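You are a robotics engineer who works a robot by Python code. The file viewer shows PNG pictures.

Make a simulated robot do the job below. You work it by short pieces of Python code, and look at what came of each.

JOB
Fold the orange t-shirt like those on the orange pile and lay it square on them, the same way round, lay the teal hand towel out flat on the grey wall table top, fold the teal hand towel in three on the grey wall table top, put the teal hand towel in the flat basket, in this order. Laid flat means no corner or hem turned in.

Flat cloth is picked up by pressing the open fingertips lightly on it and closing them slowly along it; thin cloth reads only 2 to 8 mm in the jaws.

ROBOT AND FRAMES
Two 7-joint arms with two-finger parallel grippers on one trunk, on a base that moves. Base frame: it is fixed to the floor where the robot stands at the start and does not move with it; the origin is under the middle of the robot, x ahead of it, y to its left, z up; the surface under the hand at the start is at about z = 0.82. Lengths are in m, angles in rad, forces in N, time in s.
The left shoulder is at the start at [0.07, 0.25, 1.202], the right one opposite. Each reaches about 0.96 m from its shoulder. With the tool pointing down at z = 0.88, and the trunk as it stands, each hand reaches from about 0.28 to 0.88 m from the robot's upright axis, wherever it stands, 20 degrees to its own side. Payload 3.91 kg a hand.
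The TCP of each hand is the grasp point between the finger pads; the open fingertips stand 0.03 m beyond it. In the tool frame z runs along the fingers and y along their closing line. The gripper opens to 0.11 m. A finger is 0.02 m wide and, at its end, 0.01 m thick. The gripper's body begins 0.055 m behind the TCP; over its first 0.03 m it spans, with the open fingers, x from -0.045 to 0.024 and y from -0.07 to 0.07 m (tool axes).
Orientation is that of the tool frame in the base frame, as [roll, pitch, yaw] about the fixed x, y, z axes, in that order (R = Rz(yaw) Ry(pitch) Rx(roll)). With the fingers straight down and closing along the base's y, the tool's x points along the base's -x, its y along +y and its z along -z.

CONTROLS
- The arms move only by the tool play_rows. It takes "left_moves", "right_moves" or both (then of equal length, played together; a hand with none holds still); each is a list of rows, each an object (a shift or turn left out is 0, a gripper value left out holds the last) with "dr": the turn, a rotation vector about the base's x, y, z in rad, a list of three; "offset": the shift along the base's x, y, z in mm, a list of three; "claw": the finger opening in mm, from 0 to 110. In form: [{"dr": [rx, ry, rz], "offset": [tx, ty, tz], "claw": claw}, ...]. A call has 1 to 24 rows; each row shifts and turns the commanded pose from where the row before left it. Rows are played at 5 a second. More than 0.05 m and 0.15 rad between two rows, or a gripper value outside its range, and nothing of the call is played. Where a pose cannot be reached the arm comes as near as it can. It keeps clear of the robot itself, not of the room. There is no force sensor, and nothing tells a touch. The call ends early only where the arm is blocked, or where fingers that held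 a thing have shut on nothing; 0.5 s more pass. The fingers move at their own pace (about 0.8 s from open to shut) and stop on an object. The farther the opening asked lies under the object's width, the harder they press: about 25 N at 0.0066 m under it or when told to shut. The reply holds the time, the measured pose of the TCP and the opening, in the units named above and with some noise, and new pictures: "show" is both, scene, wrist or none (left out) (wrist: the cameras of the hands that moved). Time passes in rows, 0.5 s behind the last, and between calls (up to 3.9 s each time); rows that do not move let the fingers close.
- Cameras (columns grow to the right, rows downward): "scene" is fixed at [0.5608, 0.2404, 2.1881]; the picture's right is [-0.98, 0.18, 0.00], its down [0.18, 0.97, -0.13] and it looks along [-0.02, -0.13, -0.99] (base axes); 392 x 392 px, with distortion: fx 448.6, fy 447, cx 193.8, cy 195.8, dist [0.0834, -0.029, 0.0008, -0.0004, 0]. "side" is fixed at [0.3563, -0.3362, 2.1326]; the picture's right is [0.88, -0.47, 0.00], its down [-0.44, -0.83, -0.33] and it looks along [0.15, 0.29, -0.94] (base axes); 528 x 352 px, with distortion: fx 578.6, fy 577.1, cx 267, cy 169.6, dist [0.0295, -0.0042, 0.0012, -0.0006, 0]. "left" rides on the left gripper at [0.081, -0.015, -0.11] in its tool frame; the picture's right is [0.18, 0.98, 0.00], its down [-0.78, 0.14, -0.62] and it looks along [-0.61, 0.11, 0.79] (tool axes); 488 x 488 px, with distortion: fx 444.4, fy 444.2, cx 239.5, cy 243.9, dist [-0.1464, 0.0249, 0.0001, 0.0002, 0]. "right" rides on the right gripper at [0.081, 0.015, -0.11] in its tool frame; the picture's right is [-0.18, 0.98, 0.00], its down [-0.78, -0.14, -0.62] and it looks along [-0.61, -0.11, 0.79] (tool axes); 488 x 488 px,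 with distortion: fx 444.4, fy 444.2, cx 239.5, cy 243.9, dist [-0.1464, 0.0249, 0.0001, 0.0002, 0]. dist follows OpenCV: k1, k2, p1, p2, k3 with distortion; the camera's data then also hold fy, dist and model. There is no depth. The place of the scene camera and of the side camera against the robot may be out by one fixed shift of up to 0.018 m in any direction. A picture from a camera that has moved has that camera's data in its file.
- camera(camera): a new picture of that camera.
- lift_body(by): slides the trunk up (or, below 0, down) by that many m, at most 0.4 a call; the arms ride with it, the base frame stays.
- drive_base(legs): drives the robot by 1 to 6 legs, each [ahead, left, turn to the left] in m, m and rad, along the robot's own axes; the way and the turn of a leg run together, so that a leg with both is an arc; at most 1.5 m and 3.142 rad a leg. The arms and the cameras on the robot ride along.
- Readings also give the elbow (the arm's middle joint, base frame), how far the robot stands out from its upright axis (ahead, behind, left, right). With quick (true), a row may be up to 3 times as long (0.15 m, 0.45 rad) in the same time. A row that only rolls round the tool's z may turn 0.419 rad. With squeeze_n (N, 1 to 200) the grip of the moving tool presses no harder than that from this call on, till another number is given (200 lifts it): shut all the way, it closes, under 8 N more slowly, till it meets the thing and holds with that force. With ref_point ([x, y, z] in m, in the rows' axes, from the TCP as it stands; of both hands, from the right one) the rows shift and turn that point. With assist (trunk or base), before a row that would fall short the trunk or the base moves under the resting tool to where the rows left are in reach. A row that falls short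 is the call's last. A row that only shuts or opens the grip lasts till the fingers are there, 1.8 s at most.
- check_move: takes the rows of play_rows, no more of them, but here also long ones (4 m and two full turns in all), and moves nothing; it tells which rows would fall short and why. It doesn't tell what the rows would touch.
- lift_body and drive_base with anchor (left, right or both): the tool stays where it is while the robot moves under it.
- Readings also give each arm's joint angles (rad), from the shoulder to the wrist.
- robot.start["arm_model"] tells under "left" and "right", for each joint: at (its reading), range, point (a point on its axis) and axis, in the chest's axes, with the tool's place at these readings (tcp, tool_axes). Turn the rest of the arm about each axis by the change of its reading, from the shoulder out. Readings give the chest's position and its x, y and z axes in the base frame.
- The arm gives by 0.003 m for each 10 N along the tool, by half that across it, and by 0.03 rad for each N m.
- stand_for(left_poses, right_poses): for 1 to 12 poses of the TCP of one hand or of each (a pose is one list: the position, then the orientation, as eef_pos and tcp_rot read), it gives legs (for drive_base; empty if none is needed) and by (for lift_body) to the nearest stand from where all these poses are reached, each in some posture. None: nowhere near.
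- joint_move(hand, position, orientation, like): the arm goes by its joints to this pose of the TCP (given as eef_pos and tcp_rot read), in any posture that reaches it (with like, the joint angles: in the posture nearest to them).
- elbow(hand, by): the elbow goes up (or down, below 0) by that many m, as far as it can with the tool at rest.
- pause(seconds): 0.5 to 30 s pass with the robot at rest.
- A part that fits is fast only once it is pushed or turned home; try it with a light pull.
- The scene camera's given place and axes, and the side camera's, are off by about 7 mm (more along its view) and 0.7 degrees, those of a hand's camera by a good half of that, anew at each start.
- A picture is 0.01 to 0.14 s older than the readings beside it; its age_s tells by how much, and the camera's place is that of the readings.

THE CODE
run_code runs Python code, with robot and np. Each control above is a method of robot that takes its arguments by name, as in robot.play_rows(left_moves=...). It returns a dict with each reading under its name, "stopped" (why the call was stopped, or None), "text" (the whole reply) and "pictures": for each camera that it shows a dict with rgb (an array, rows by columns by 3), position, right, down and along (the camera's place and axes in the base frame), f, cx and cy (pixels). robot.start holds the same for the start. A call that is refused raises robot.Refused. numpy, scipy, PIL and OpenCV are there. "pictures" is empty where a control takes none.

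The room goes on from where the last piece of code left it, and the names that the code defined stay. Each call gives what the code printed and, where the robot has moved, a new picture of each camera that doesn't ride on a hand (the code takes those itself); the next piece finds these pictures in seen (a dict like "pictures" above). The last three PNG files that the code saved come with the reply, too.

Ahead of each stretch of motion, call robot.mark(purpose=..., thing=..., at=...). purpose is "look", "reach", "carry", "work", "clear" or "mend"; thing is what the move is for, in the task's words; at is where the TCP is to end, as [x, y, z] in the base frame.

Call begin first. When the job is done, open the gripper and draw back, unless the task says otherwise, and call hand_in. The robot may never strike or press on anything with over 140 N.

Request:
begin()

```text
The code runs in /workdir/runs/start0.
time: 0.0
left_eef_pos: [0.6429, 0.2821, 1.083]
left_tcp_rot: [3.142, 0.0, -3.135]
left_opening: 0.11
left_joint angles: [1.63, 0.801, -1.47, 1.569, -1.531, 1.712, -2.361]
left_elbow: [0.3621, 0.5231, 1.222]
right_eef_pos: [0.4497, -0.2219, 1.1551]
right_tcp_rot: [3.138, 0.002, 3.137]
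right_opening: 0.11
right_joint angles: [1.939, 0.941, -1.569, 2.15, -1.229, 1.695, -1.904]
right_elbow: [0.3049, -0.562, 1.2929]
trunk travel left (down, up): [-0.637, 0.303]
robot x, y, heading: [0.0003, -0.001, -0.001]
stands out: [0.7, 0.29, 0.6, 0.63]
chest position: [0.0046, 0.0, 1.2022]
chest axes: [[1.0, 0.0, -0.0039], [0.0, 1.0, 0.0], [0.0039, 0.0, 1.0]]
at 0 s; pictures: scene, side
```

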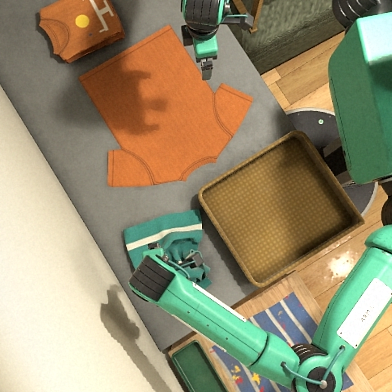

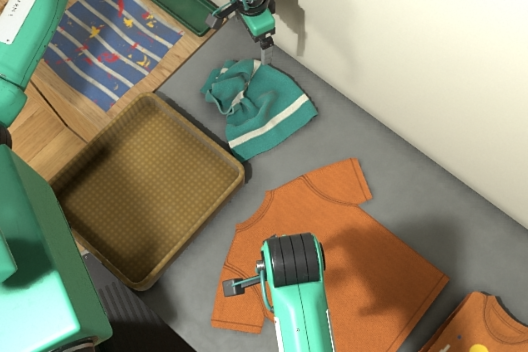

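```python
import numpy as np, cv2
from PIL import Image
print(robot.start.keys())
print({k:v for k,v in robot.start['pictures']['scene'].items() if k!='rgb'})
print({k:v for k,v in robot.start['pictures']['side'].items() if k!='rgb'})
print(robot.start['arm_model'])
def up(rgb,s=3): return cv2.resize(rgb,None,fx=s,fy=s,interpolation=cv2.INTER_CUBIC)
def save(n,rgb): Image.fromarray(rgb).save(n)
P={}
for c in ['scene','side','left','right']:
    r=robot.camera(camera=c); P[c]=r['pictures'][c]
    print(c,{k:v for k,v in P[c].items() if k!='rgb'})
save('a.png',up(P['scene']['rgb'],3)); save('b.png',up(P['side']['rgb'],2.5)); save('c.png',up(np.hstack([P['left']['rgb'],P['right']['rgb']]),1.5))
```

```text
dict_keys(['stopped', 'text', 'time', 'left_eef_pos', 'left_tcp_rot', 'left_opening', 'left_joint angles', 'left_elbow', 'right_eef_pos', 'right_tcp_rot', 'right_opening', 'right_joint angles', 'right_elbow', 'trunk travel left (down, up)', 'robot x, y, heading', 'stands out', 'chest position', 'chest axes', 'pictures', 'arm_model'])
{'position': array([0.5608, 0.2404, 2.1881]), 'right': array([-0.9828,  0.1848,  0.    ]), 'down': array([ 0.1832,  0.9742, -0.1315]), 'along': array([-0.0243, -0.1292, -0.9913]), 'f': 448.6, 'cx': 193.8, 'cy': 195.8, 'fy': 447.0, 'dist': array([ 0.0834, -0.029 ,  0.0008, -0.0004,  0.    ]), 'model': 'radial', 'age_s': 0.047}
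{'position': array([ 0.3563, -0.3362,  2.1326]), 'right': array([ 0.8844, -0.4668,  0.    ]), 'down': array([-0.4407, -0.8349, -0.3296]), 'along': array([ 0.1539,  0.2915, -0.9441]), 'f': 578.6, 'cx': 267.0, 'cy': 169.6, 'fy': 577.1, 'dist': array([ 0.0295, -0.0042,  0.0012, -0.0006,  0.    ]), 'model': 'radial', 'age_s': 0.085}
{'left': {'at': [1.62996, 0.80128, -1.46939, 1.5694, -1.53153, 1.71182, -2.36178], 'range': [[-1.15192, 2.96706], [-0.40143, 2.56563], [-2.56563, 2.56563], [0.03491, 2.51327], [-2.86234, 2.86234], [-2.00713, 2.00713], [-3.00197, 3.00197]], 'point': [[0.0654, 0.1744, 0.0006], [0.0654, 0.25, 0.0006], [0.1487, 0.3362, 0.0059], [0.3572, 0.5234, 0.0211], [0.4549, 0.456, 0.0392], [0.633, 0.2821, 0.076], [0.6334, 0.2821, 0.021]], 'axis': [[0.0, -1.0, 0.0], [-0.063, 0.0, 0.998], [-0.6944, -0.7183, -0.0439], [0.1353, -0.0705, -0.9883], [-0.7078, 0.6911, -0.1462], [0.6981, 0.716, 0.0048], [-0.0074, 0.0005, 1.0]], 'slides': [False, False, False, False, False, False, False], 'tcp': [0.6344, 0.282, -0.114], 'tool_axes': [[-0.9999, -0.0069, -0.0074], [-0.0069, 1.0, -0.0005], [0.0074, -0.0005, -1.0]]}, 'right': {'at': [1.93854, 0.94108, -1.56957, 2.15059, -1.22801, 1.69454, -1.9045], 'range': [[-1.15192, 2.96706], [-0.40143, 2.56563], [-2.56563, 2.56563], [0.03491, 2.51327], [-2.86234, 2.86234], [-2.00713, 2.00713], [-3.00197, 3.00197]], 'point': [[0.0654, -0.1744, 0.0006], [0.0654, -0.25, 0.0006], [0.1312, -0.347, 0.0262], [0.2999, -0.5615, 0.092], [0.3563, -0.4578, 0.1141], [0.439, -0.2225, 0.1467], [0.4395, -0.2223, 0.0917]], 'axis': [[0.0, -1.0, 0.0], [0.3631, 0.0, -0.9317], [0.5487, -0.8082, 0.2138], [-0.3641, -0.0008, 0.9314], [0.3289, 0.9354, 0.1294], [-0.943, 0.3327, -0.0076], [0.0091, 0.0032, -1.0]], 'slides': [False, False, False, False, False, False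, False], 'tcp': [0.4408, -0.2219, -0.0433], 'tool_axes': [[-0.9999, 0.0054, -0.0091], [0.0053, 1.0, 0.0032], [0.0091, 0.0032, -1.0]]}}
scene {'position': array([0.5608, 0.2404, 2.1881]), 'right': array([-0.9828,  0.1848,  0.    ]), 'down': array([ 0.1832,  0.9742, -0.1315]), 'along': array([-0.0243, -0.1292, -0.9913]), 'f': 448.6, 'cx': 193.8, 'cy': 195.8, 'fy': 447.0, 'dist': array([ 0.0834, -0.029 ,  0.0008, -0.0004,  0.    ]), 'model': 'radial', 'age_s': 0.047}
side {'position': array([ 0.3563, -0.3362,  2.1326]), 'right': array([ 0.8844, -0.4668,  0.    ]), 'down': array([-0.4407, -0.8349, -0.3296]), 'along': array([ 0.1539,  0.2915, -0.9441]), 'f': 578.6, 'cx': 267.0, 'cy': 169.6, 'fy': 577.1, 'dist': array([ 0.0295, -0.0042,  0.0012, -0.0006,  0.    ]), 'model': 'radial', 'age_s': 0.085}
left {'position': array([0.5624, 0.2666, 1.1941]), 'right': array([-1.848e-01,  9.827e-01,  9.000e-04]), 'down': array([0.7755, 0.1452, 0.6144]), 'along': array([ 0.6037,  0.1142, -0.789 ]), 'f': 444.4, 'cx': 239.5, 'cy': 243.9, 'fy': 444.2, 'dist': array([-1.464e-01,  2.490e-02,  1.000e-04,  2.000e-04,  0.000e+00]), 'model': 'radial', 'age_s': 0.032}
right {'position': array([ 0.3698, -0.2064,  1.2657]), 'right': array([0.1837, 0.983 , 0.0043]), 'down': array([ 0.7744, -0.1474,  0.6152]), 'along': array([ 0.6054, -0.1097, -0.7884]), 'f': 444.4, 'cx': 239.5, 'cy': 243.9, 'fy': 444.2, 'dist': array([-1.464e-01,  2.490e-02,  1.000e-04,  2.000e-04,  0.000e+00]), 'model': 'radial', 'age_s': 0.041}
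at 0 s; pictures: a.png, b.png, c.png
```

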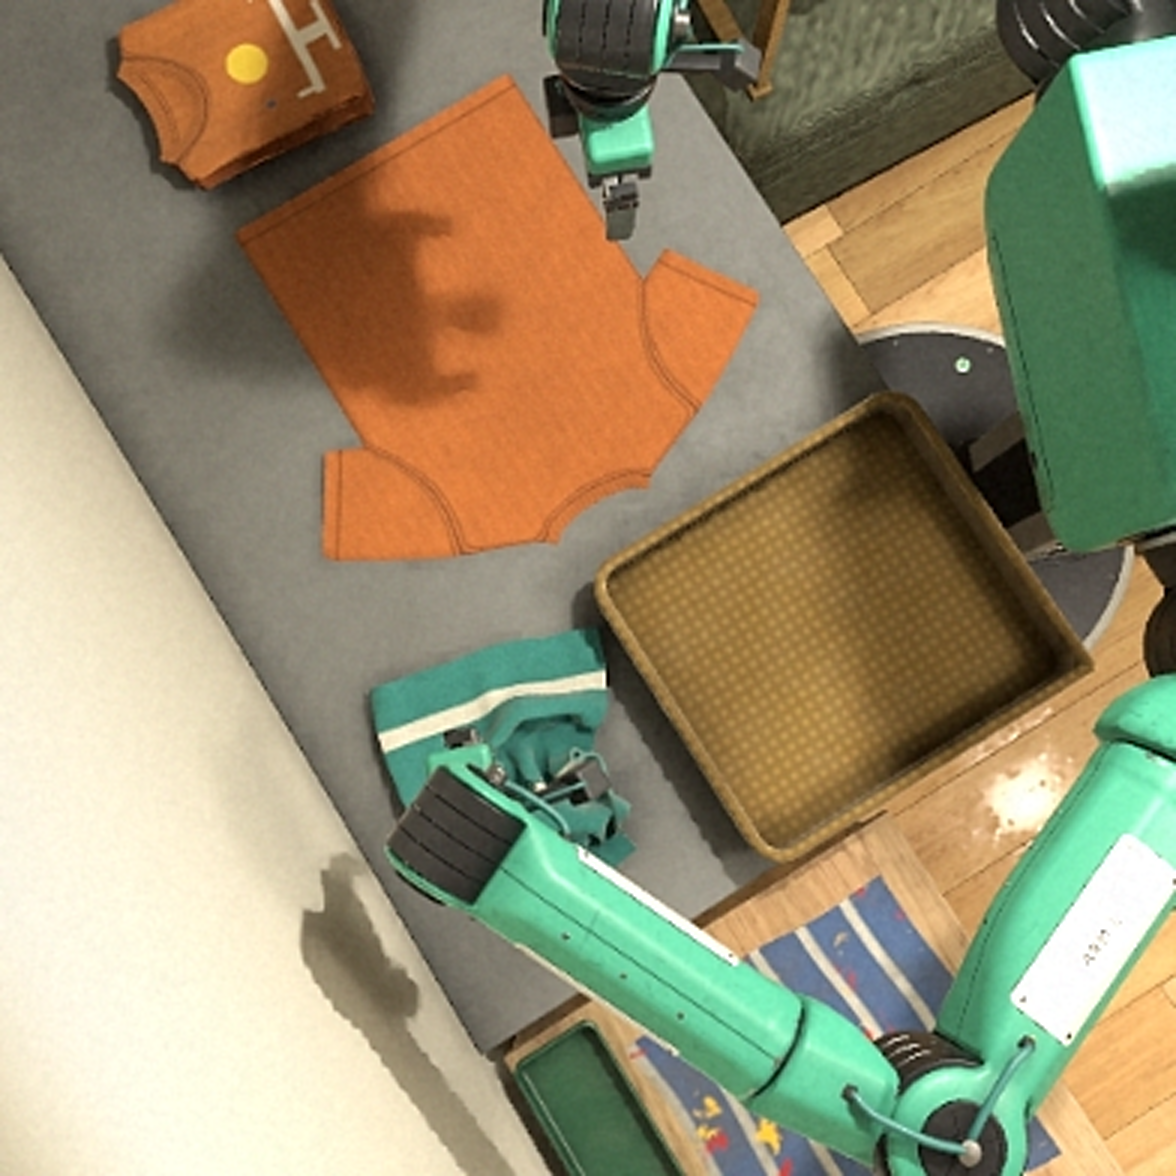

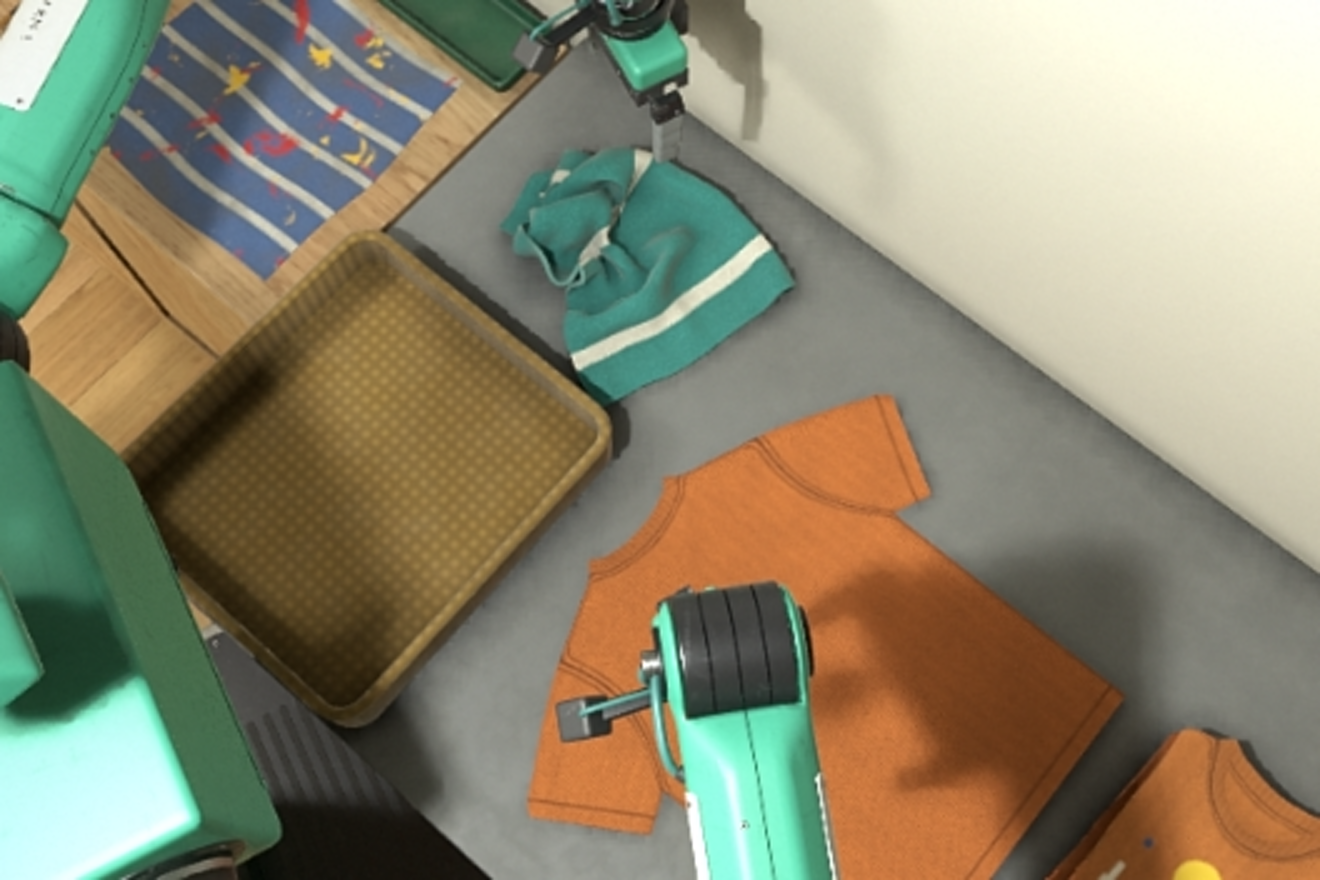

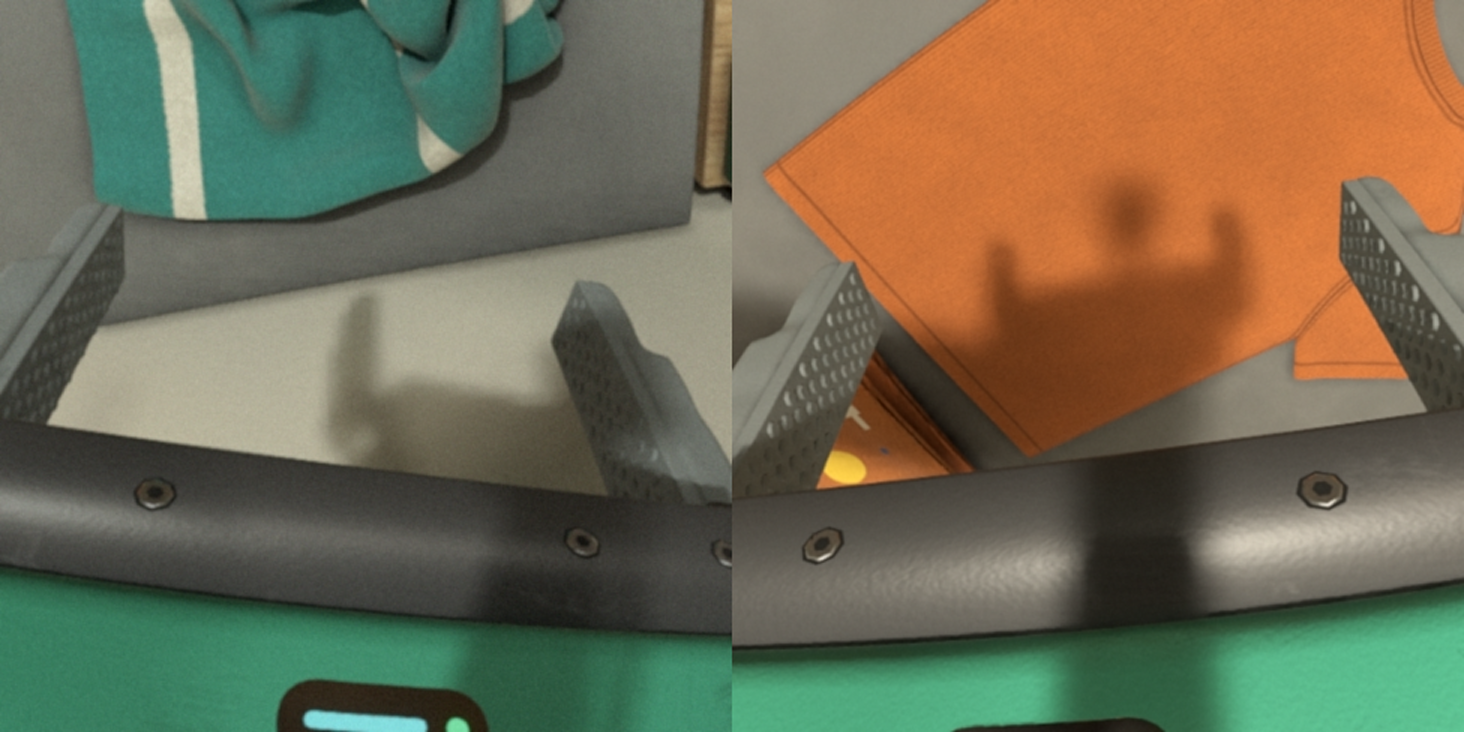

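```python
def camK(p): return np.array([[p['f'],0,p['cx']],[0,p.get('fy',p['f']),p['cy']],[0,0,1.]])
def camR(p): return np.array([p['right'],p['down'],p['along']],float)
def proj(p,X):
    X=np.asarray(X,float); sh=X.shape[:-1]; X=X.reshape(-1,3)
    c=(X-p['position'])@camR(p).T
    x=c[:,0]/c[:,2]; y=c[:,1]/c[:,2]; k1,k2,p1,p2,k3=p['dist']; r2=x*x+y*y
    d=1+k1*r2+k2*r2*r2+k3*r2**3
    xd=x*d+2*p1*x*y+p2*(r2+2*x*x); yd=y*d+p1*(r2+2*y*y)+2*p2*x*y
    uv=np.stack([p['f']*xd+p['cx'],p.get('fy',p['f'])*yd+p['cy']],-1)
    uv[(c[:,2]<=0)|(r2>1.2)]=-1e4
    return uv.reshape(sh+(2,))
def ray(p,uv):
    n=cv2.undistortPointsIter(np.array(uv,float).reshape(-1,1,2),camK(p),np.array(p['dist']),None,None,(3,100,1e-9)).reshape(-1,2)
    d=np.c_[n,np.ones(len(n))]@camR(p); return d/np.linalg.norm(d,axis=1,keepdims=True)
def unp(p,uv,z=0.82):
    d=ray(p,uv); t=(z-p['position'][2])/d[:,2]; return p['position']+d*t[:,None]
def tri(obs):
    A=np.zeros((3,3));b=np.zeros(3)
    for p,uv in obs:
        d=ray(p,uv)[0]; M=np.eye(3)-np.outer(d,d); A+=M; b+=M@p['position']
    X=np.linalg.solve(A,b); return X,[np.round(proj(p,X)-uv,1) for p,uv in obs]
def ortho(p,x0,x1,y0,y1,z=0.82,res=0.001,grid=0.1,F=None):
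    # picture up = +x, left = +y.  F=(origin, angle): a turned frame
    xs=np.arange(x1,x0,-res); ys=np.arange(y1,y0,-res)
    XX,YY=np.meshgrid(xs,ys,indexing='ij')
    if F is not None:
        o,a=F; c,s=np.cos(a),np.sin(a); XX,YY=o[0]+c*XX-s*YY,o[1]+s*XX+c*YY
    uv=proj(p,np.stack([XX,YY,np.full_like(XX,z)],-1)).astype(np.float32)
    im=cv2.remap(p['rgb'],uv[...,0],uv[...,1],cv2.INTER_CUBIC)
    if grid:
        ov=im.copy()
        for x in np.arange(np.ceil(x0/grid-1e-6)*grid,x1,grid):
            r=int(round((x1-x)/res)); cv2.line(ov,(0,r),(im.shape[1],r),(255,255,255),1)
        for y in np.arange(np.ceil(y0/grid-1e-6)*grid,y1,grid):
            c_=int(round((y1-y)/res)); cv2.line(ov,(c_,0),(c_,im.shape[0]),(255,255,255),1)
        im=cv2.addWeighted(im,0.7,ov,0.3,0)
        for x in np.arange(np.ceil(x0/grid-1e-6)*grid,x1,grid):
            r=int(round((x1-x)/res)); cv2.putText(im,f'{x:.2f}',(2,r-2),0,0.42,(0,0,255),1,cv2.LINE_AA)
        for y in np.arange(np.ceil(y0/grid-1e-6)*grid,y1,grid):
            c_=int(round((y1-y)/res)); cv2.putText(im,f'{y:.2f}',(c_+2,12),0,0.42,(0,0,255),1,cv2.LINE_AA)
    return im
P0=dict(P)
save('a.png',ortho(P['scene'],0.0,1.2,-0.8,0.7,res=0.00125))
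save('b.png',ortho(P['side'],0.0,1.2,-0.8,0.7,res=0.00125))
save('c.png',ortho(P['right'],0.0,1.2,-0.8,0.7,res=0.00125))
```

```text
at 0 s; pictures: a.png, b.png, c.png
```

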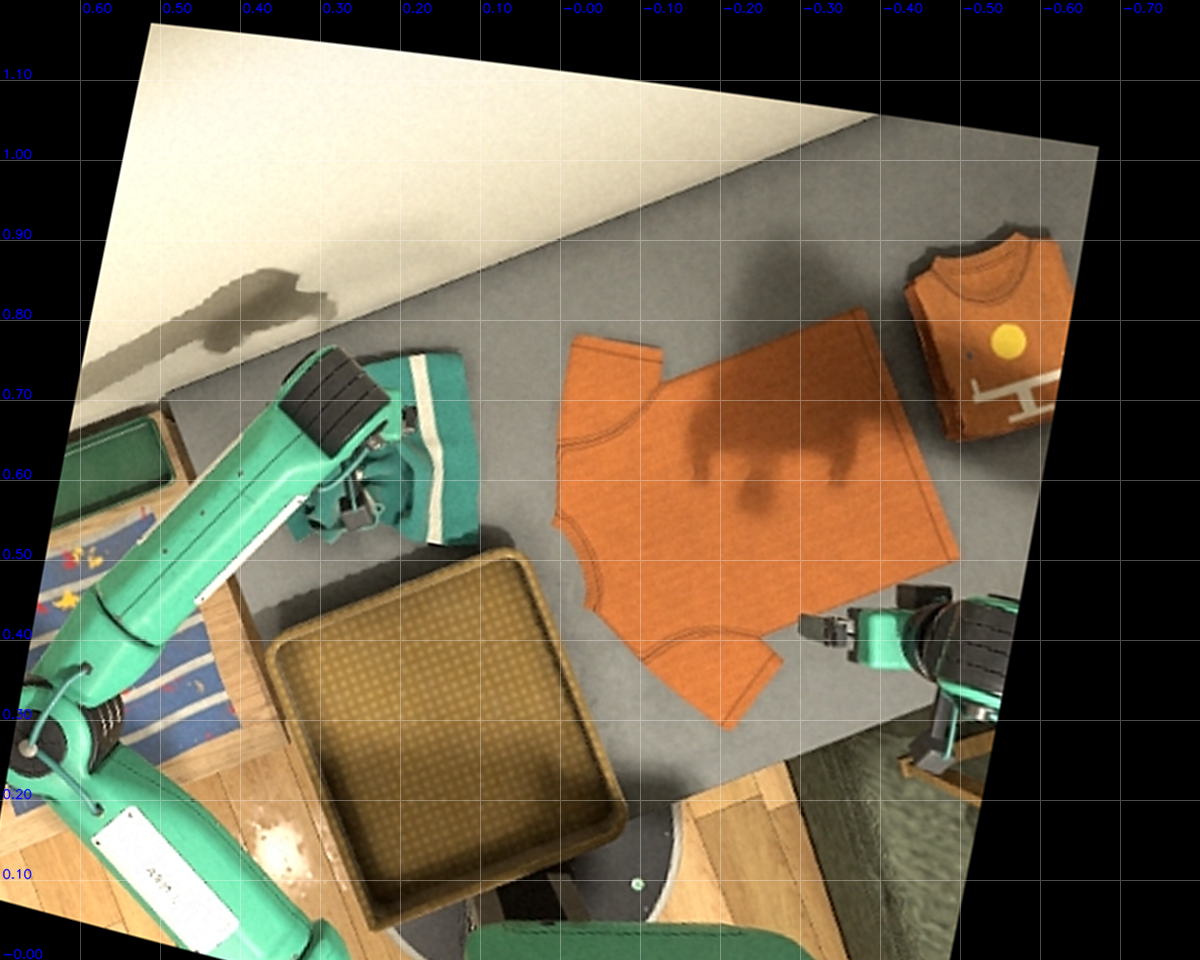

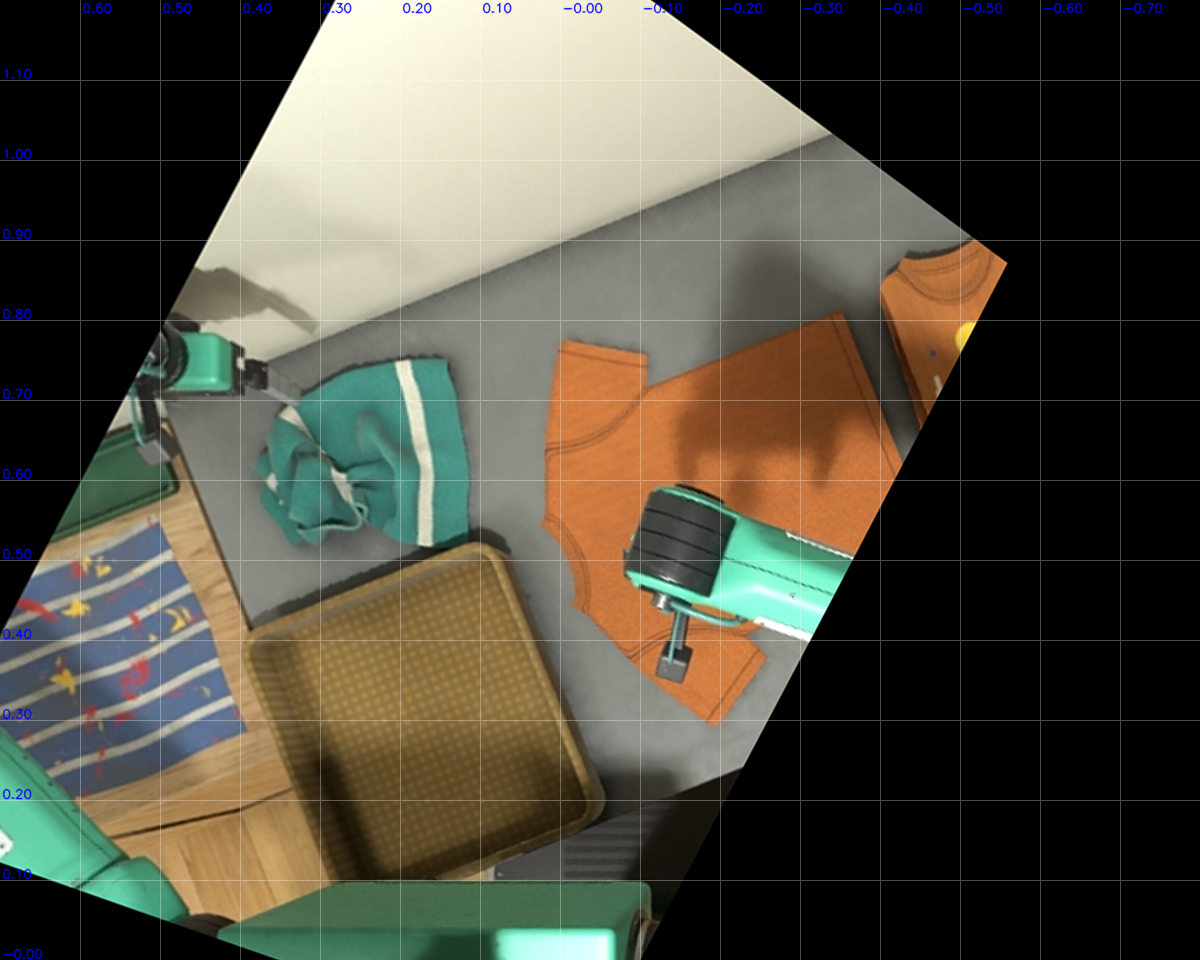

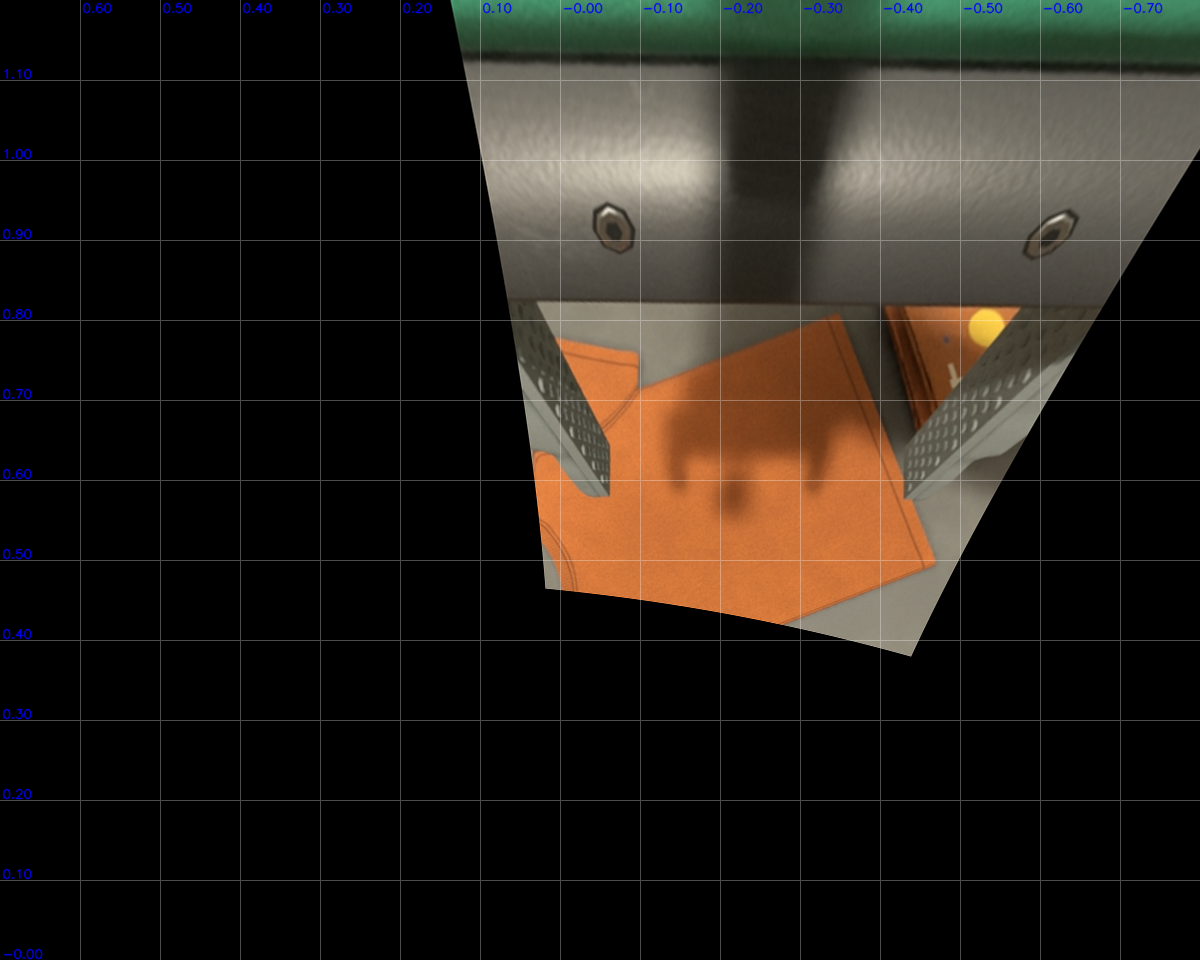

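```python
def avgpic(c,n=6):
    ps=[robot.camera(camera=c)['pictures'][c] for i in range(n)]
    p=dict(ps[-1]); p['rgb']=np.mean([q['rgb'].astype(float) for q in ps],0).round().astype(np.uint8)
    for k in ['position','right','down','along']: p[k]=np.mean([q[k] for q in ps],0)
    return p
for c in ['scene','side','left','right']: P0[c]=avgpic(c)
print(robot.camera(camera='left')['text'])
save('a.png',up(P0['scene']['rgb'][0:90,20:140],9))
g=(255*(P0['scene']['rgb'][0:230,200:392]/255.)**0.7).astype(np.uint8)
save('b.png',up(g,5))
save('c.png',up(P0['side']['rgb'][270:352,400:528],9))
```

```text
taken
at 0 s; pictures: a.png, b.png, c.png
```

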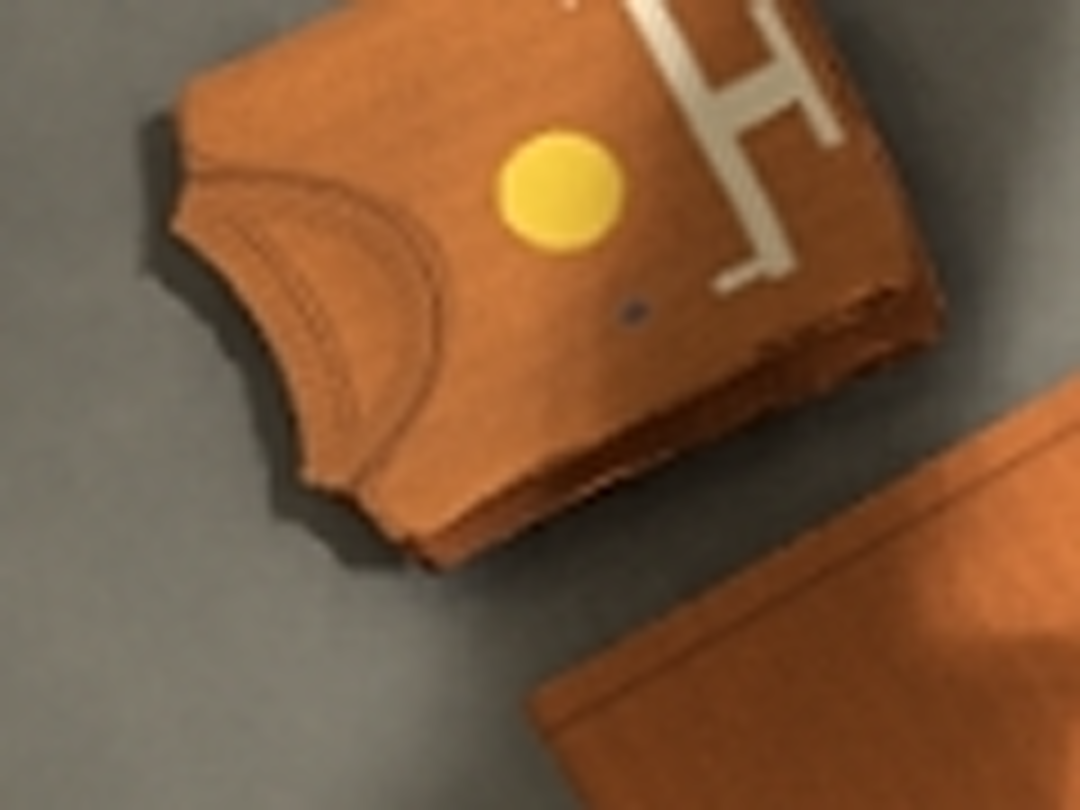

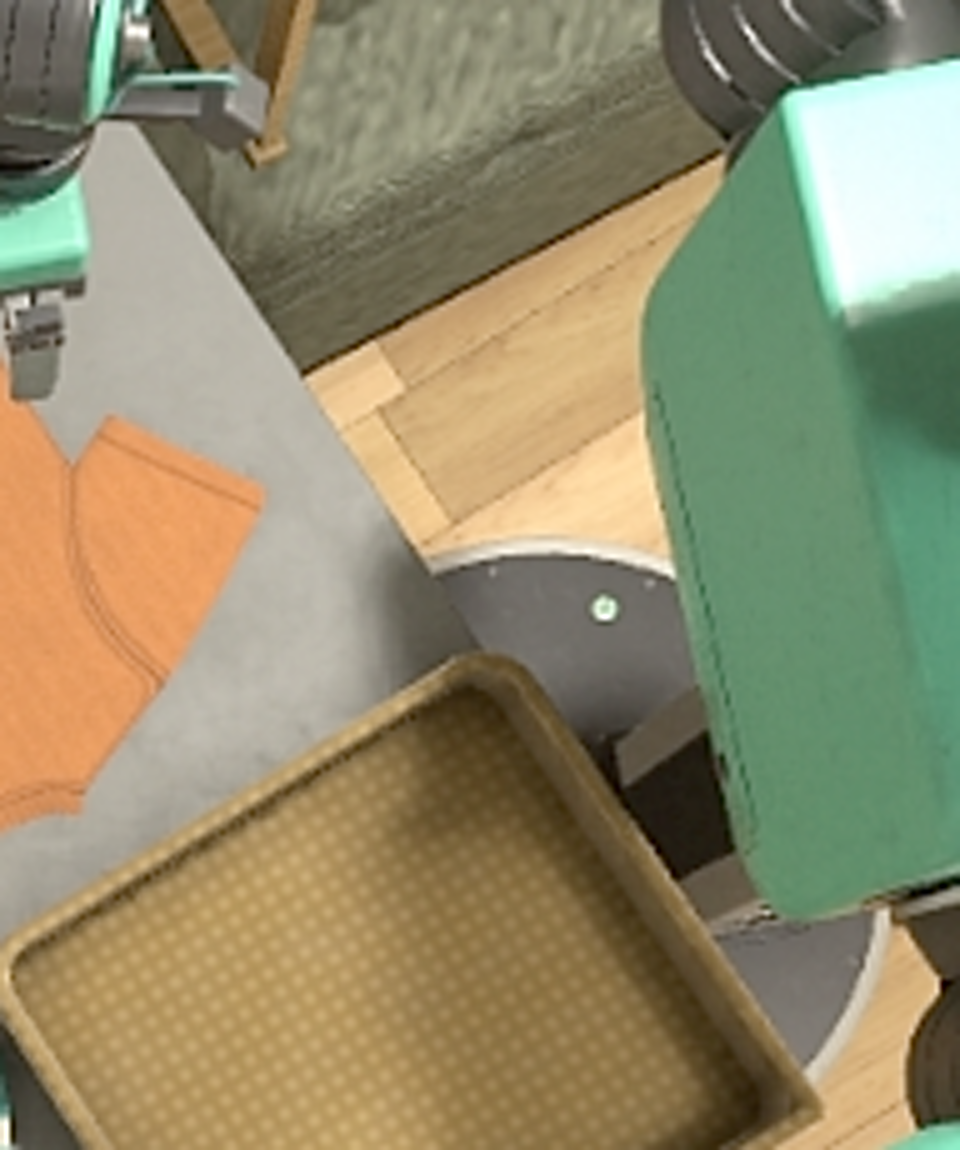

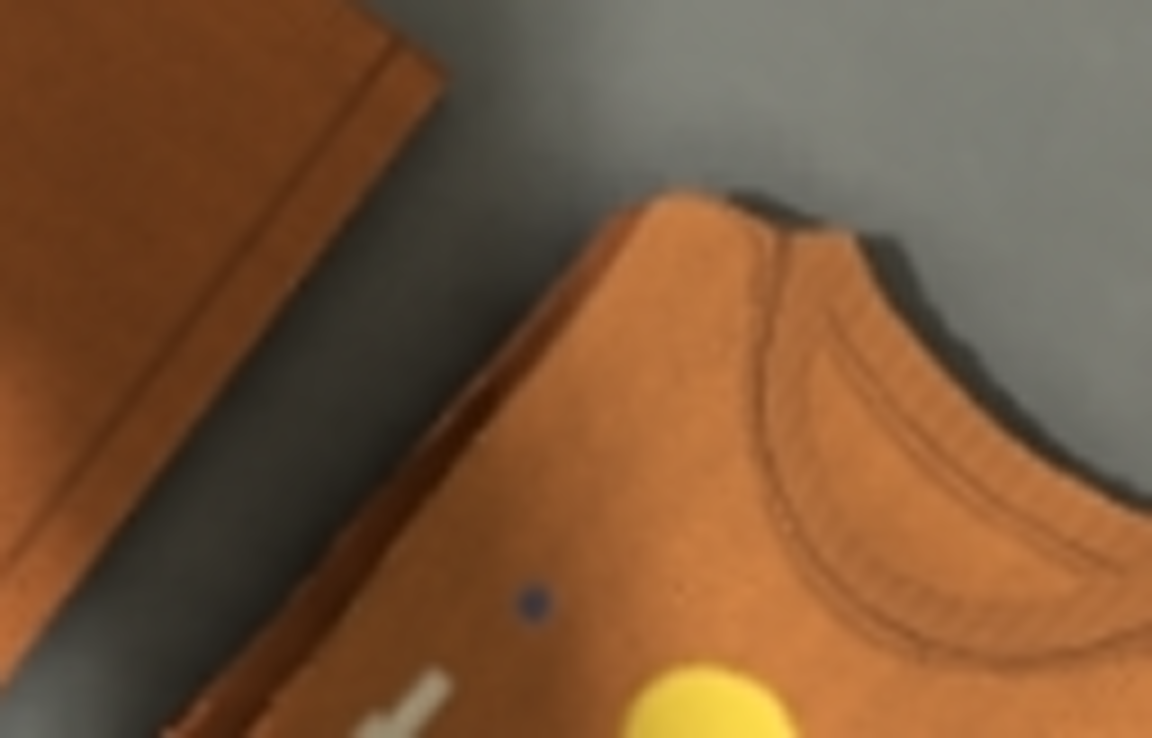

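```python
def zz(X,s): return (np.array(X,float)+0.5)/s-0.5
obs={
'hemF':{'scene':zz((236,238),3),'side':zz((1126,697),2.5),'right':zz((1032-732,458),1.5)},
'hemN':{'scene':zz((508,73),3),'right':zz((764-732,175),1.5)},
'slF1':{'scene':zz((324,559),3),'side':zz((891,393),2.5)},
'slF2':{'scene':zz((325,452),3),'side':zz((931,495),2.5),'right':zz((1295-732,379),1.5)},
'pitF':{'scene':zz((363,448),3),'side':zz((896,513),2.5),'right':zz((1293-732,339),1.5)},
'slN1':{'scene':zz((760,295),3),'side':zz((528,817),2.5)},
'slN2':{'scene':zz((665,249),3),'side':zz((652,834),2.5)},
'colF':{'scene':zz((557,545),3),'side':zz((666,477),2.5)},
'colN':{'scene':zz((651,489),3),'side':zz((591,560),2.5)},
'twC':{'scene':zz((372,690),3),'side':zz((795,286),2.5),'left':zz((96,200),1.5)},
'twS':{'scene':zz((383,744),3),'side':zz((767,243),2.5),'left':zz((190,218),1.5)},
'tabC':{'scene':zz((483,1058),3),'left':zz((690,224),1.5)},
'sun':{'scene':np.array([20,0])+zz((561,191),9),'right':zz((843-732,468),1.5)},
'dot':{'scene':np.array([20,0])+zz((633,312),9),'side':np.array([400,270])+zz((534,604),9),'right':zz((884-732,452),1.5)},
}
for k,o in obs.items():
    print(k,[ (c,np.round(unp(P0[c],uv)[0,:2],3)) for c,uv in o.items()], np.round(tri([(P0[c],uv) for c,uv in o.items()])[0],3))
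from scipy.optimize import least_squares
from scipy.spatial.transform import Rotation as Rot
def adj(p,d):
    q=dict(p); R=Rot.from_rotvec(d[3:6]).as_matrix()
    q['position']=p['position']+d[:3]
    for k in ['right','down','along']: q[k]=R@p[k]
    return q
names=list(obs); cams=['scene','side','left','right']
def res(x):
    D={c:x[6*i:6*i+6] for i,c in enumerate(cams)}; sh=x[24:27]; zt=x[27]; X=x[28:].reshape(-1,3)
    r=[]
    for c in cams:
        s=(0.007,0.012) if c in('scene','side') else (0.004,0.007)
        r+=list(D[c][:3]/s[0]*1.5)+list(D[c][3:]/s[1]*1.5)
    r+=list(sh/0.008)+[(zt-0.82)/0.005]
    for k,Xk in zip(names,X):
        for c,uv in obs[k].items():
            d=D[c].copy()
            if c in('scene','side'): d[:3]+=sh
            r+=list((proj(adj(P0[c],d),Xk)-uv)/0.6)
        if k not in('sun','dot'): r.append((Xk[2]-zt-0.002)/(0.001 if k[:2]!='tw' else 0.004))
    return np.array(r)
x0=np.r_[np.zeros(27),0.82,np.ravel([unp(P0['scene'],obs[k]['scene'])[0] for k in names])]
s=least_squares(res,x0); x=s.x
print(np.round(x[:24].reshape(4,6),4),x[24:28],s.cost)
DC={c:x[6*i:6*i+6]+(np.r_[x[24:27],0,0,0] if i<2 else 0) for i,c in enumerate(cams)}
pts=dict(zip(names,x[28:].reshape(-1,3)))
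for k in pts: print(k,np.round(pts[k],4))
```

```text
hemF [('scene', array([ 0.816, -0.372])), ('side', array([ 0.813, -0.352])), ('right', array([ 0.811, -0.345]))] [ 0.811 -0.354  0.828]
hemN [('scene', array([ 0.502, -0.5  ])), ('right', array([ 0.496, -0.468]))] [ 0.503 -0.498  0.796]
slF1 [('scene', array([ 0.782, -0.017])), ('side', array([ 0.776, -0.003]))] [ 0.773 -0.01   0.845]
slF2 [('scene', array([ 0.763, -0.128])), ('side', array([ 0.757, -0.109])), ('right', array([ 0.759, -0.096]))] [ 0.751 -0.111  0.84 ]
pitF [('scene', array([ 0.724, -0.125])), ('side', array([ 0.719, -0.109])), ('right', array([ 0.715, -0.098]))] [ 0.714 -0.111  0.834]
slN1 [('scene', array([ 0.286, -0.21 ])), ('side', array([ 0.292, -0.196]))] [ 0.293 -0.199  0.853]
slN2 [('scene', array([ 0.374, -0.278])), ('side', array([ 0.381, -0.259]))] [ 0.38  -0.262  0.863]
colF [('scene', array([0.545, 0.013])), ('side', array([0.544, 0.024]))] [0.543 0.017 0.841]
colN [('scene', array([ 0.438, -0.027])), ('side', array([ 0.444, -0.016]))] [ 0.442 -0.022  0.848]
twC [('scene', array([0.756, 0.125])), ('side', array([0.75, 0.14])), ('left', array([0.752, 0.138]))] [0.752 0.134 0.823]
twS [('scene', array([0.754, 0.181])), ('side', array([0.749, 0.194])), ('left', array([0.754, 0.197]))] [0.751 0.19  0.824]
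tabC [('scene', array([0.707, 0.497])), ('left', array([0.698, 0.506]))] [0.701 0.5   0.825]
sun [('scene', array([ 0.774, -0.56 ])), ('right', array([ 0.792, -0.533]))] [ 0.771 -0.53   0.846]
dot [('scene', array([ 0.756, -0.511])), ('side', array([ 0.759, -0.466])), ('right', array([ 0.778, -0.483]))] [ 0.745 -0.468  0.866]
[[-0.0001  0.0012 -0.0106  0.0105 -0.0007  0.0022]
 [-0.0024 -0.0007  0.0096  0.0052 -0.002  -0.0056]
 [-0.002   0.0019  0.0018  0.0069  0.002  -0.0044]
 [ 0.0028 -0.002  -0.002  -0.0047  0.0012  0.0015]] [-0.00745288  0.00141322 -0.00301559  0.82187444] 29.959174457981376
hemF [ 0.8071 -0.3463  0.8238]
hemN [ 0.4976 -0.4694  0.8238]
slF1 [0.7726 0.0039 0.8238]
slF2 [ 0.7538 -0.1023  0.8247]
pitF [ 0.7134 -0.1028  0.8233]
slN1 [ 0.2849 -0.1874  0.8238]
slN2 [ 0.3735 -0.2523  0.824 ]
colF [0.539  0.0319 0.8238]
colN [ 0.4373 -0.0071  0.824 ]
twC [0.7452 0.1443 0.8273]
twS [0.7472 0.2015 0.8278]
tabC [0.6964 0.5099 0.8233]
sun [ 0.7598 -0.5096  0.8556]
dot [ 0.7398 -0.4583  0.8636]
at 0 s; pictures: none, as the robot has not moved
```

```python
A=np.radians(21.3); cA,sA=np.cos(A),np.sin(A)
RT=np.array([[cA,-sA,0],[sA,cA,0],[0,0,1]])
def T2B(p): return RT@np.asarray(p,float)
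def B2T(p): return np.asarray(p,float)@RT
FT=((0,0),A)
def cal(p,c): return adj(p,DC[c]) if c in('scene','side') else p
for k in pts: print(k,np.round(B2T(pts[k]),4))
sc=cal(P0['scene'],'scene'); sd=cal(P0['side'],'side')
save('a.png',ortho(sc,0.05,0.9,-0.95,0.3,z=0.823,res=0.001,F=FT,grid=0.05))
save('b.png',ortho(sc,0.38,0.70,-0.92,-0.58,z=0.858,res=0.0004,F=FT,grid=0.02))
save('c.png',ortho(sc,-0.7,0.6,-1.3,0.9,z=0.0,res=0.002,F=FT,grid=0.1))
```

```text
hemF [ 0.6262 -0.6158  0.8238]
hemN [ 0.2931 -0.6181  0.8238]
slF1 [ 0.7212 -0.277   0.8238]
slF2 [ 0.6652 -0.3691  0.8247]
pitF [ 0.6273 -0.3549  0.8233]
slN1 [ 0.1974 -0.2781  0.8238]
slN2 [ 0.2563 -0.3707  0.824 ]
colF [ 0.5138 -0.1661  0.8238]
colN [ 0.4048 -0.1655  0.824 ]
twC [ 0.7467 -0.1362  0.8273]
twS [ 0.7693 -0.0837  0.8278]
tabC [0.834  0.2221 0.8233]
sun [ 0.5228 -0.7508  0.8556]
dot [ 0.5227 -0.6958  0.8636]
at 0 s; pictures: a.png, b.png, c.png
```

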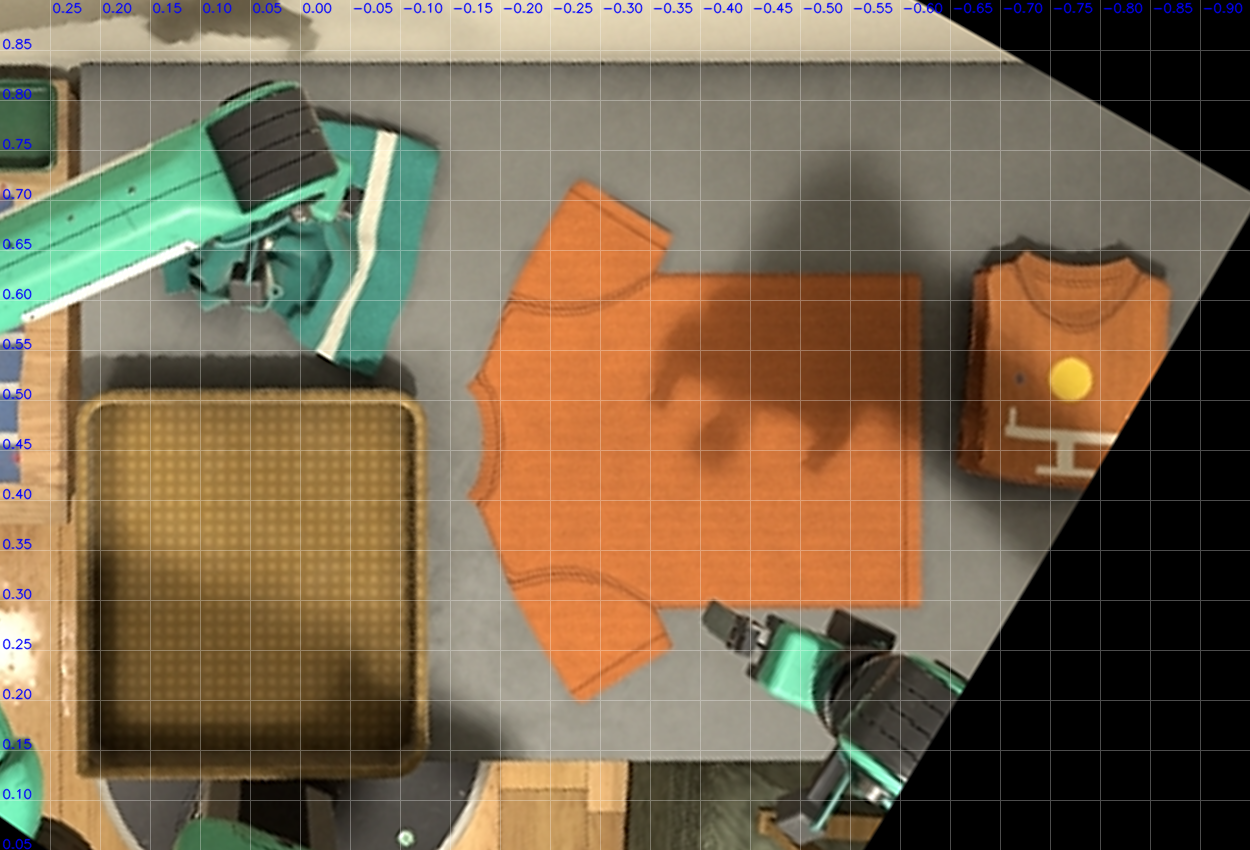

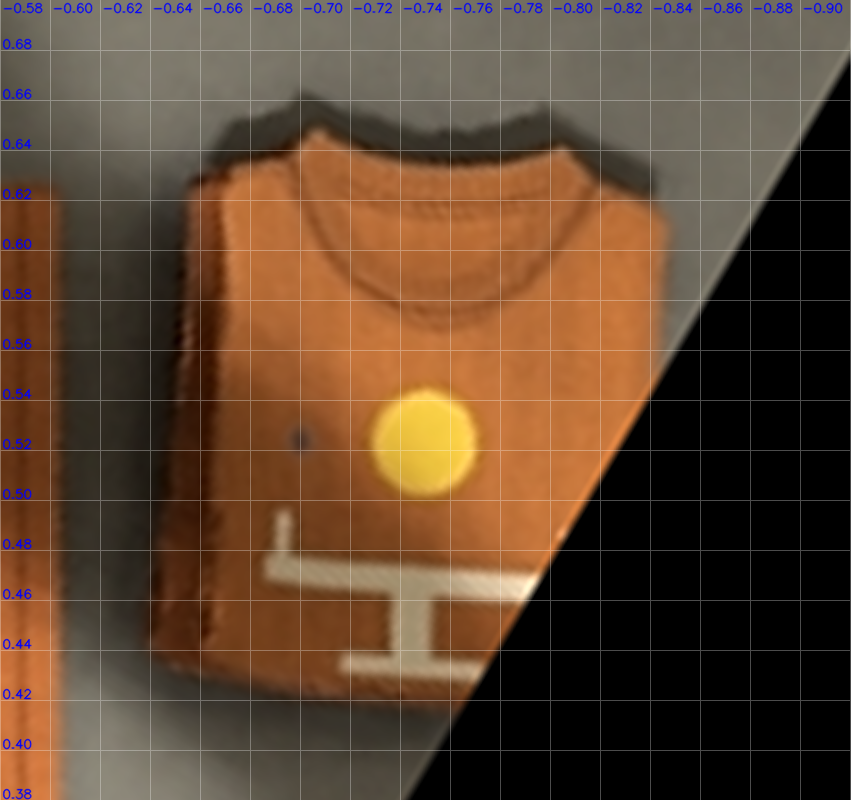

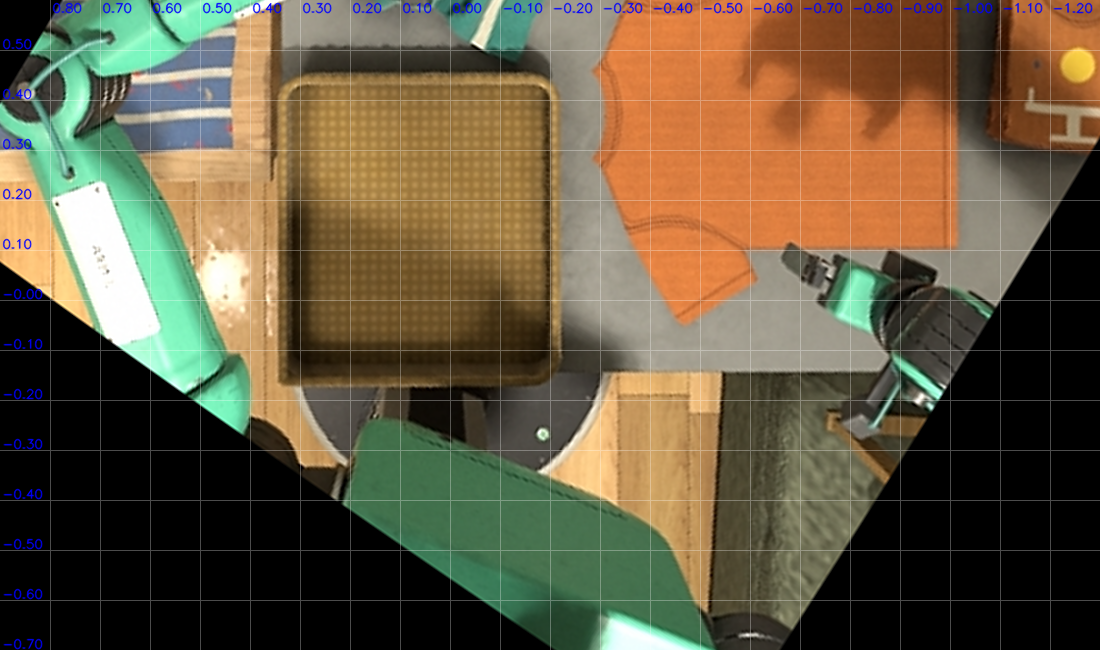

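```python
AM=robot.start['arm_model']
def fk(h,q,full=False):
    m=AM[h]; R=np.eye(3); t=np.zeros(3); ax=[];pt=[]
    for i in range(7):
        a=np.array(m['axis'][i]); a=a/np.linalg.norm(a); p=np.array(m['point'][i])
        ax.append(R@a); pt.append(R@p+t)
        Ri=Rot.from_rotvec(a*(q[i]-m['at'][i])).as_matrix()
        t=R@(p-Ri@p)+t; R=R@Ri
    P_=R@np.array(m['tcp'])+t; Rt=R@Rot.from_matrix(np.array(m['tool_axes']).T).as_matrix()
    return (P_,Rt,np.array(ax),np.array(pt)) if full else (P_,Rt)
def ik(h,p,R,q0,it=80):
    q=np.array(q0,float); rg=np.array(AM[h]['range'])
    for i in range(it):
        P_,Rt,ax,pt=fk(h,q,True)
        e=np.r_[p-P_,0.3*Rot.from_matrix(R@Rt.T).as_rotvec()]
        if np.linalg.norm(e)<3e-4: break
        J=np.r_[np.cross(ax,P_-pt).T,0.3*ax.T]
        free=np.ones(7)
        for _ in range(2):
            Jf=J*free; dq=Jf.T@np.linalg.solve(Jf@Jf.T+0.0004*np.eye(6),e)
            free[(q+dq<rg[:,0]+0.03)|(q+dq>rg[:,1]-0.03)]=0
        dq*=min(1,0.2/max(1e-9,np.abs(dq).max()))
        q=np.clip(q+dq,rg[:,0]+0.03,rg[:,1]-0.03)
    return q,np.linalg.norm(e),pt
def Rz(a): return Rot.from_euler('z',a,degrees=True).as_matrix()
RD=np.diag([-1.,1,-1])
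def ori(yaw,lean=0,leandir=0):
    # table frame; yaw 0: camera toward the robot, closing along v. lean: the wrist leans toward the direction leandir (deg from +u)
    d=np.radians(leandir); axis=np.array([-np.sin(d),np.cos(d),0])
    return Rot.from_rotvec(axis*np.radians(lean)).as_matrix()@Rz(yaw)@RD
def test(h,base,seq,zc=1.202,q0=None):
    q=np.array(AM[h]['at']) if q0 is None else q0; Rb=Rz(base[2]); o=np.array([base[0],base[1],zc])
    p0,R0=fk(h,q)
    for p,R in seq:
        pc=Rb.T@(np.array(p)-o); Rc=Rb.T@R; rv=Rot.from_matrix(Rc@R0.T).as_rotvec()
        for s in np.linspace(0.1,1,10): q,e,pt=ik(h,p0+(pc-p0)*s,Rot.from_rotvec(rv*s).as_matrix()@R0,q)
        p0,R0=pc,Rc
        print(h[0],np.round(p,2),'err %.3f'%e,np.round(q,2),'elbow',np.round(Rb@pt[3]+o,2))
for base in [(-0.05,-0.42,0)]:
  for y in (90,-90):
    print(base,y)
    test('left',base,[((0.70,-0.32,0.85),ori(y)),((0.41,-0.32,0.85),ori(y,40,180)),((0.22,-0.32,0.85),ori(y)),((0.51,-0.32,0.85),ori(y,40,0))])
    test('right',base,[((0.62,-0.6,0.85),ori(y)),((0.48,-0.6,0.85),ori(y,40,180)),((0.30,-0.6,0.85),ori(y)),((0.44,-0.6,0.85),ori(y,40,0))])
```

```text
(-0.05, -0.42, 0) 90
l [ 0.7  -0.32  0.85] err 0.000 [ 1.33  0.19 -1.56  0.84 -1.72  1.39 -0.91] elbow [ 0.4  -0.11  1.11]
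l [ 0.41 -0.32  0.85] err 0.000 [ 1.2   0.6  -1.87  2.24 -2.82  1.54  0.24] elbow [0.33 0.04 1.07]
l [ 0.22 -0.32  0.85] err 0.000 [ 1.09  0.59 -1.76  2.45 -2.17  1.6   0.31] elbow [0.32 0.04 1.04]
l [ 0.51 -0.32  0.85] err 0.000 [ 1.24  0.33 -1.56  1.15 -1.3   1.83 -0.71] elbow [ 0.38 -0.06  1.08]
r [ 0.62 -0.6   0.85] err 0.141 [ 1.84  0.34 -2.54  1.76 -2.    0.62 -2.84] elbow [ 0.39 -0.79  1.29]
r [ 0.48 -0.6   0.85] err 0.000 [ 1.77  0.53 -2.49  2.14 -2.73  1.06 -2.53] elbow [ 0.36 -0.86  1.26]
r [ 0.3  -0.6   0.85] err 0.000 [ 1.89  0.52 -2.54  2.35 -1.98  0.82 -2.86] elbow [ 0.35 -0.86  1.3 ]
r [ 0.44 -0.6   0.85] err 0.254 [ 1.92  0.49 -2.38  2.08 -1.61  0.74 -2.86] elbow [ 0.36 -0.79  1.36]
(-0.05, -0.42, 0) -90
l [ 0.7  -0.32  0.85] err 0.241 [ 1.97 -0.05 -2.54  1.54 -1.54  0.24 -2.97] elbow [ 0.39 -0.19  1.34]
l [ 0.41 -0.32  0.85] err 0.000 [ 1.79  0.2  -2.51  2.24 -2.65  1.24 -2.23] elbow [ 0.4  -0.1   1.27]
l [ 0.22 -0.32  0.85] err 0.000 [ 1.79  0.21 -2.42  2.45 -2.1   0.91 -2.39] elbow [ 0.4  -0.1   1.28]
l [ 0.51 -0.32  0.85] err 0.210 [ 0.99  0.38 -1.14  1.67 -1.46  1.98 -2.86] elbow [ 0.34 -0.04  1.  ]
r [ 0.62 -0.6   0.85] err 0.000 [ 1.46  0.51 -1.83  1.33 -1.59  1.25 -0.73] elbow [ 0.37 -0.85  1.16]
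r [ 0.48 -0.6   0.85] err 0.000 [ 1.38  0.78 -1.99  2.14 -2.75  1.22  0.18] elbow [ 0.31 -0.94  1.14]
r [ 0.3  -0.6   0.85] err 0.000 [ 1.43  0.83 -1.99  2.35 -2.02  1.28  0.04] elbow [ 0.3  -0.95  1.16]
r [ 0.44 -0.6   0.85] err 0.000 [ 1.41  0.57 -1.88  1.51 -1.13  1.6  -0.7 ] elbow [ 0.36 -0.87  1.14]
at 0 s; pictures: none, as the robot has not moved
```

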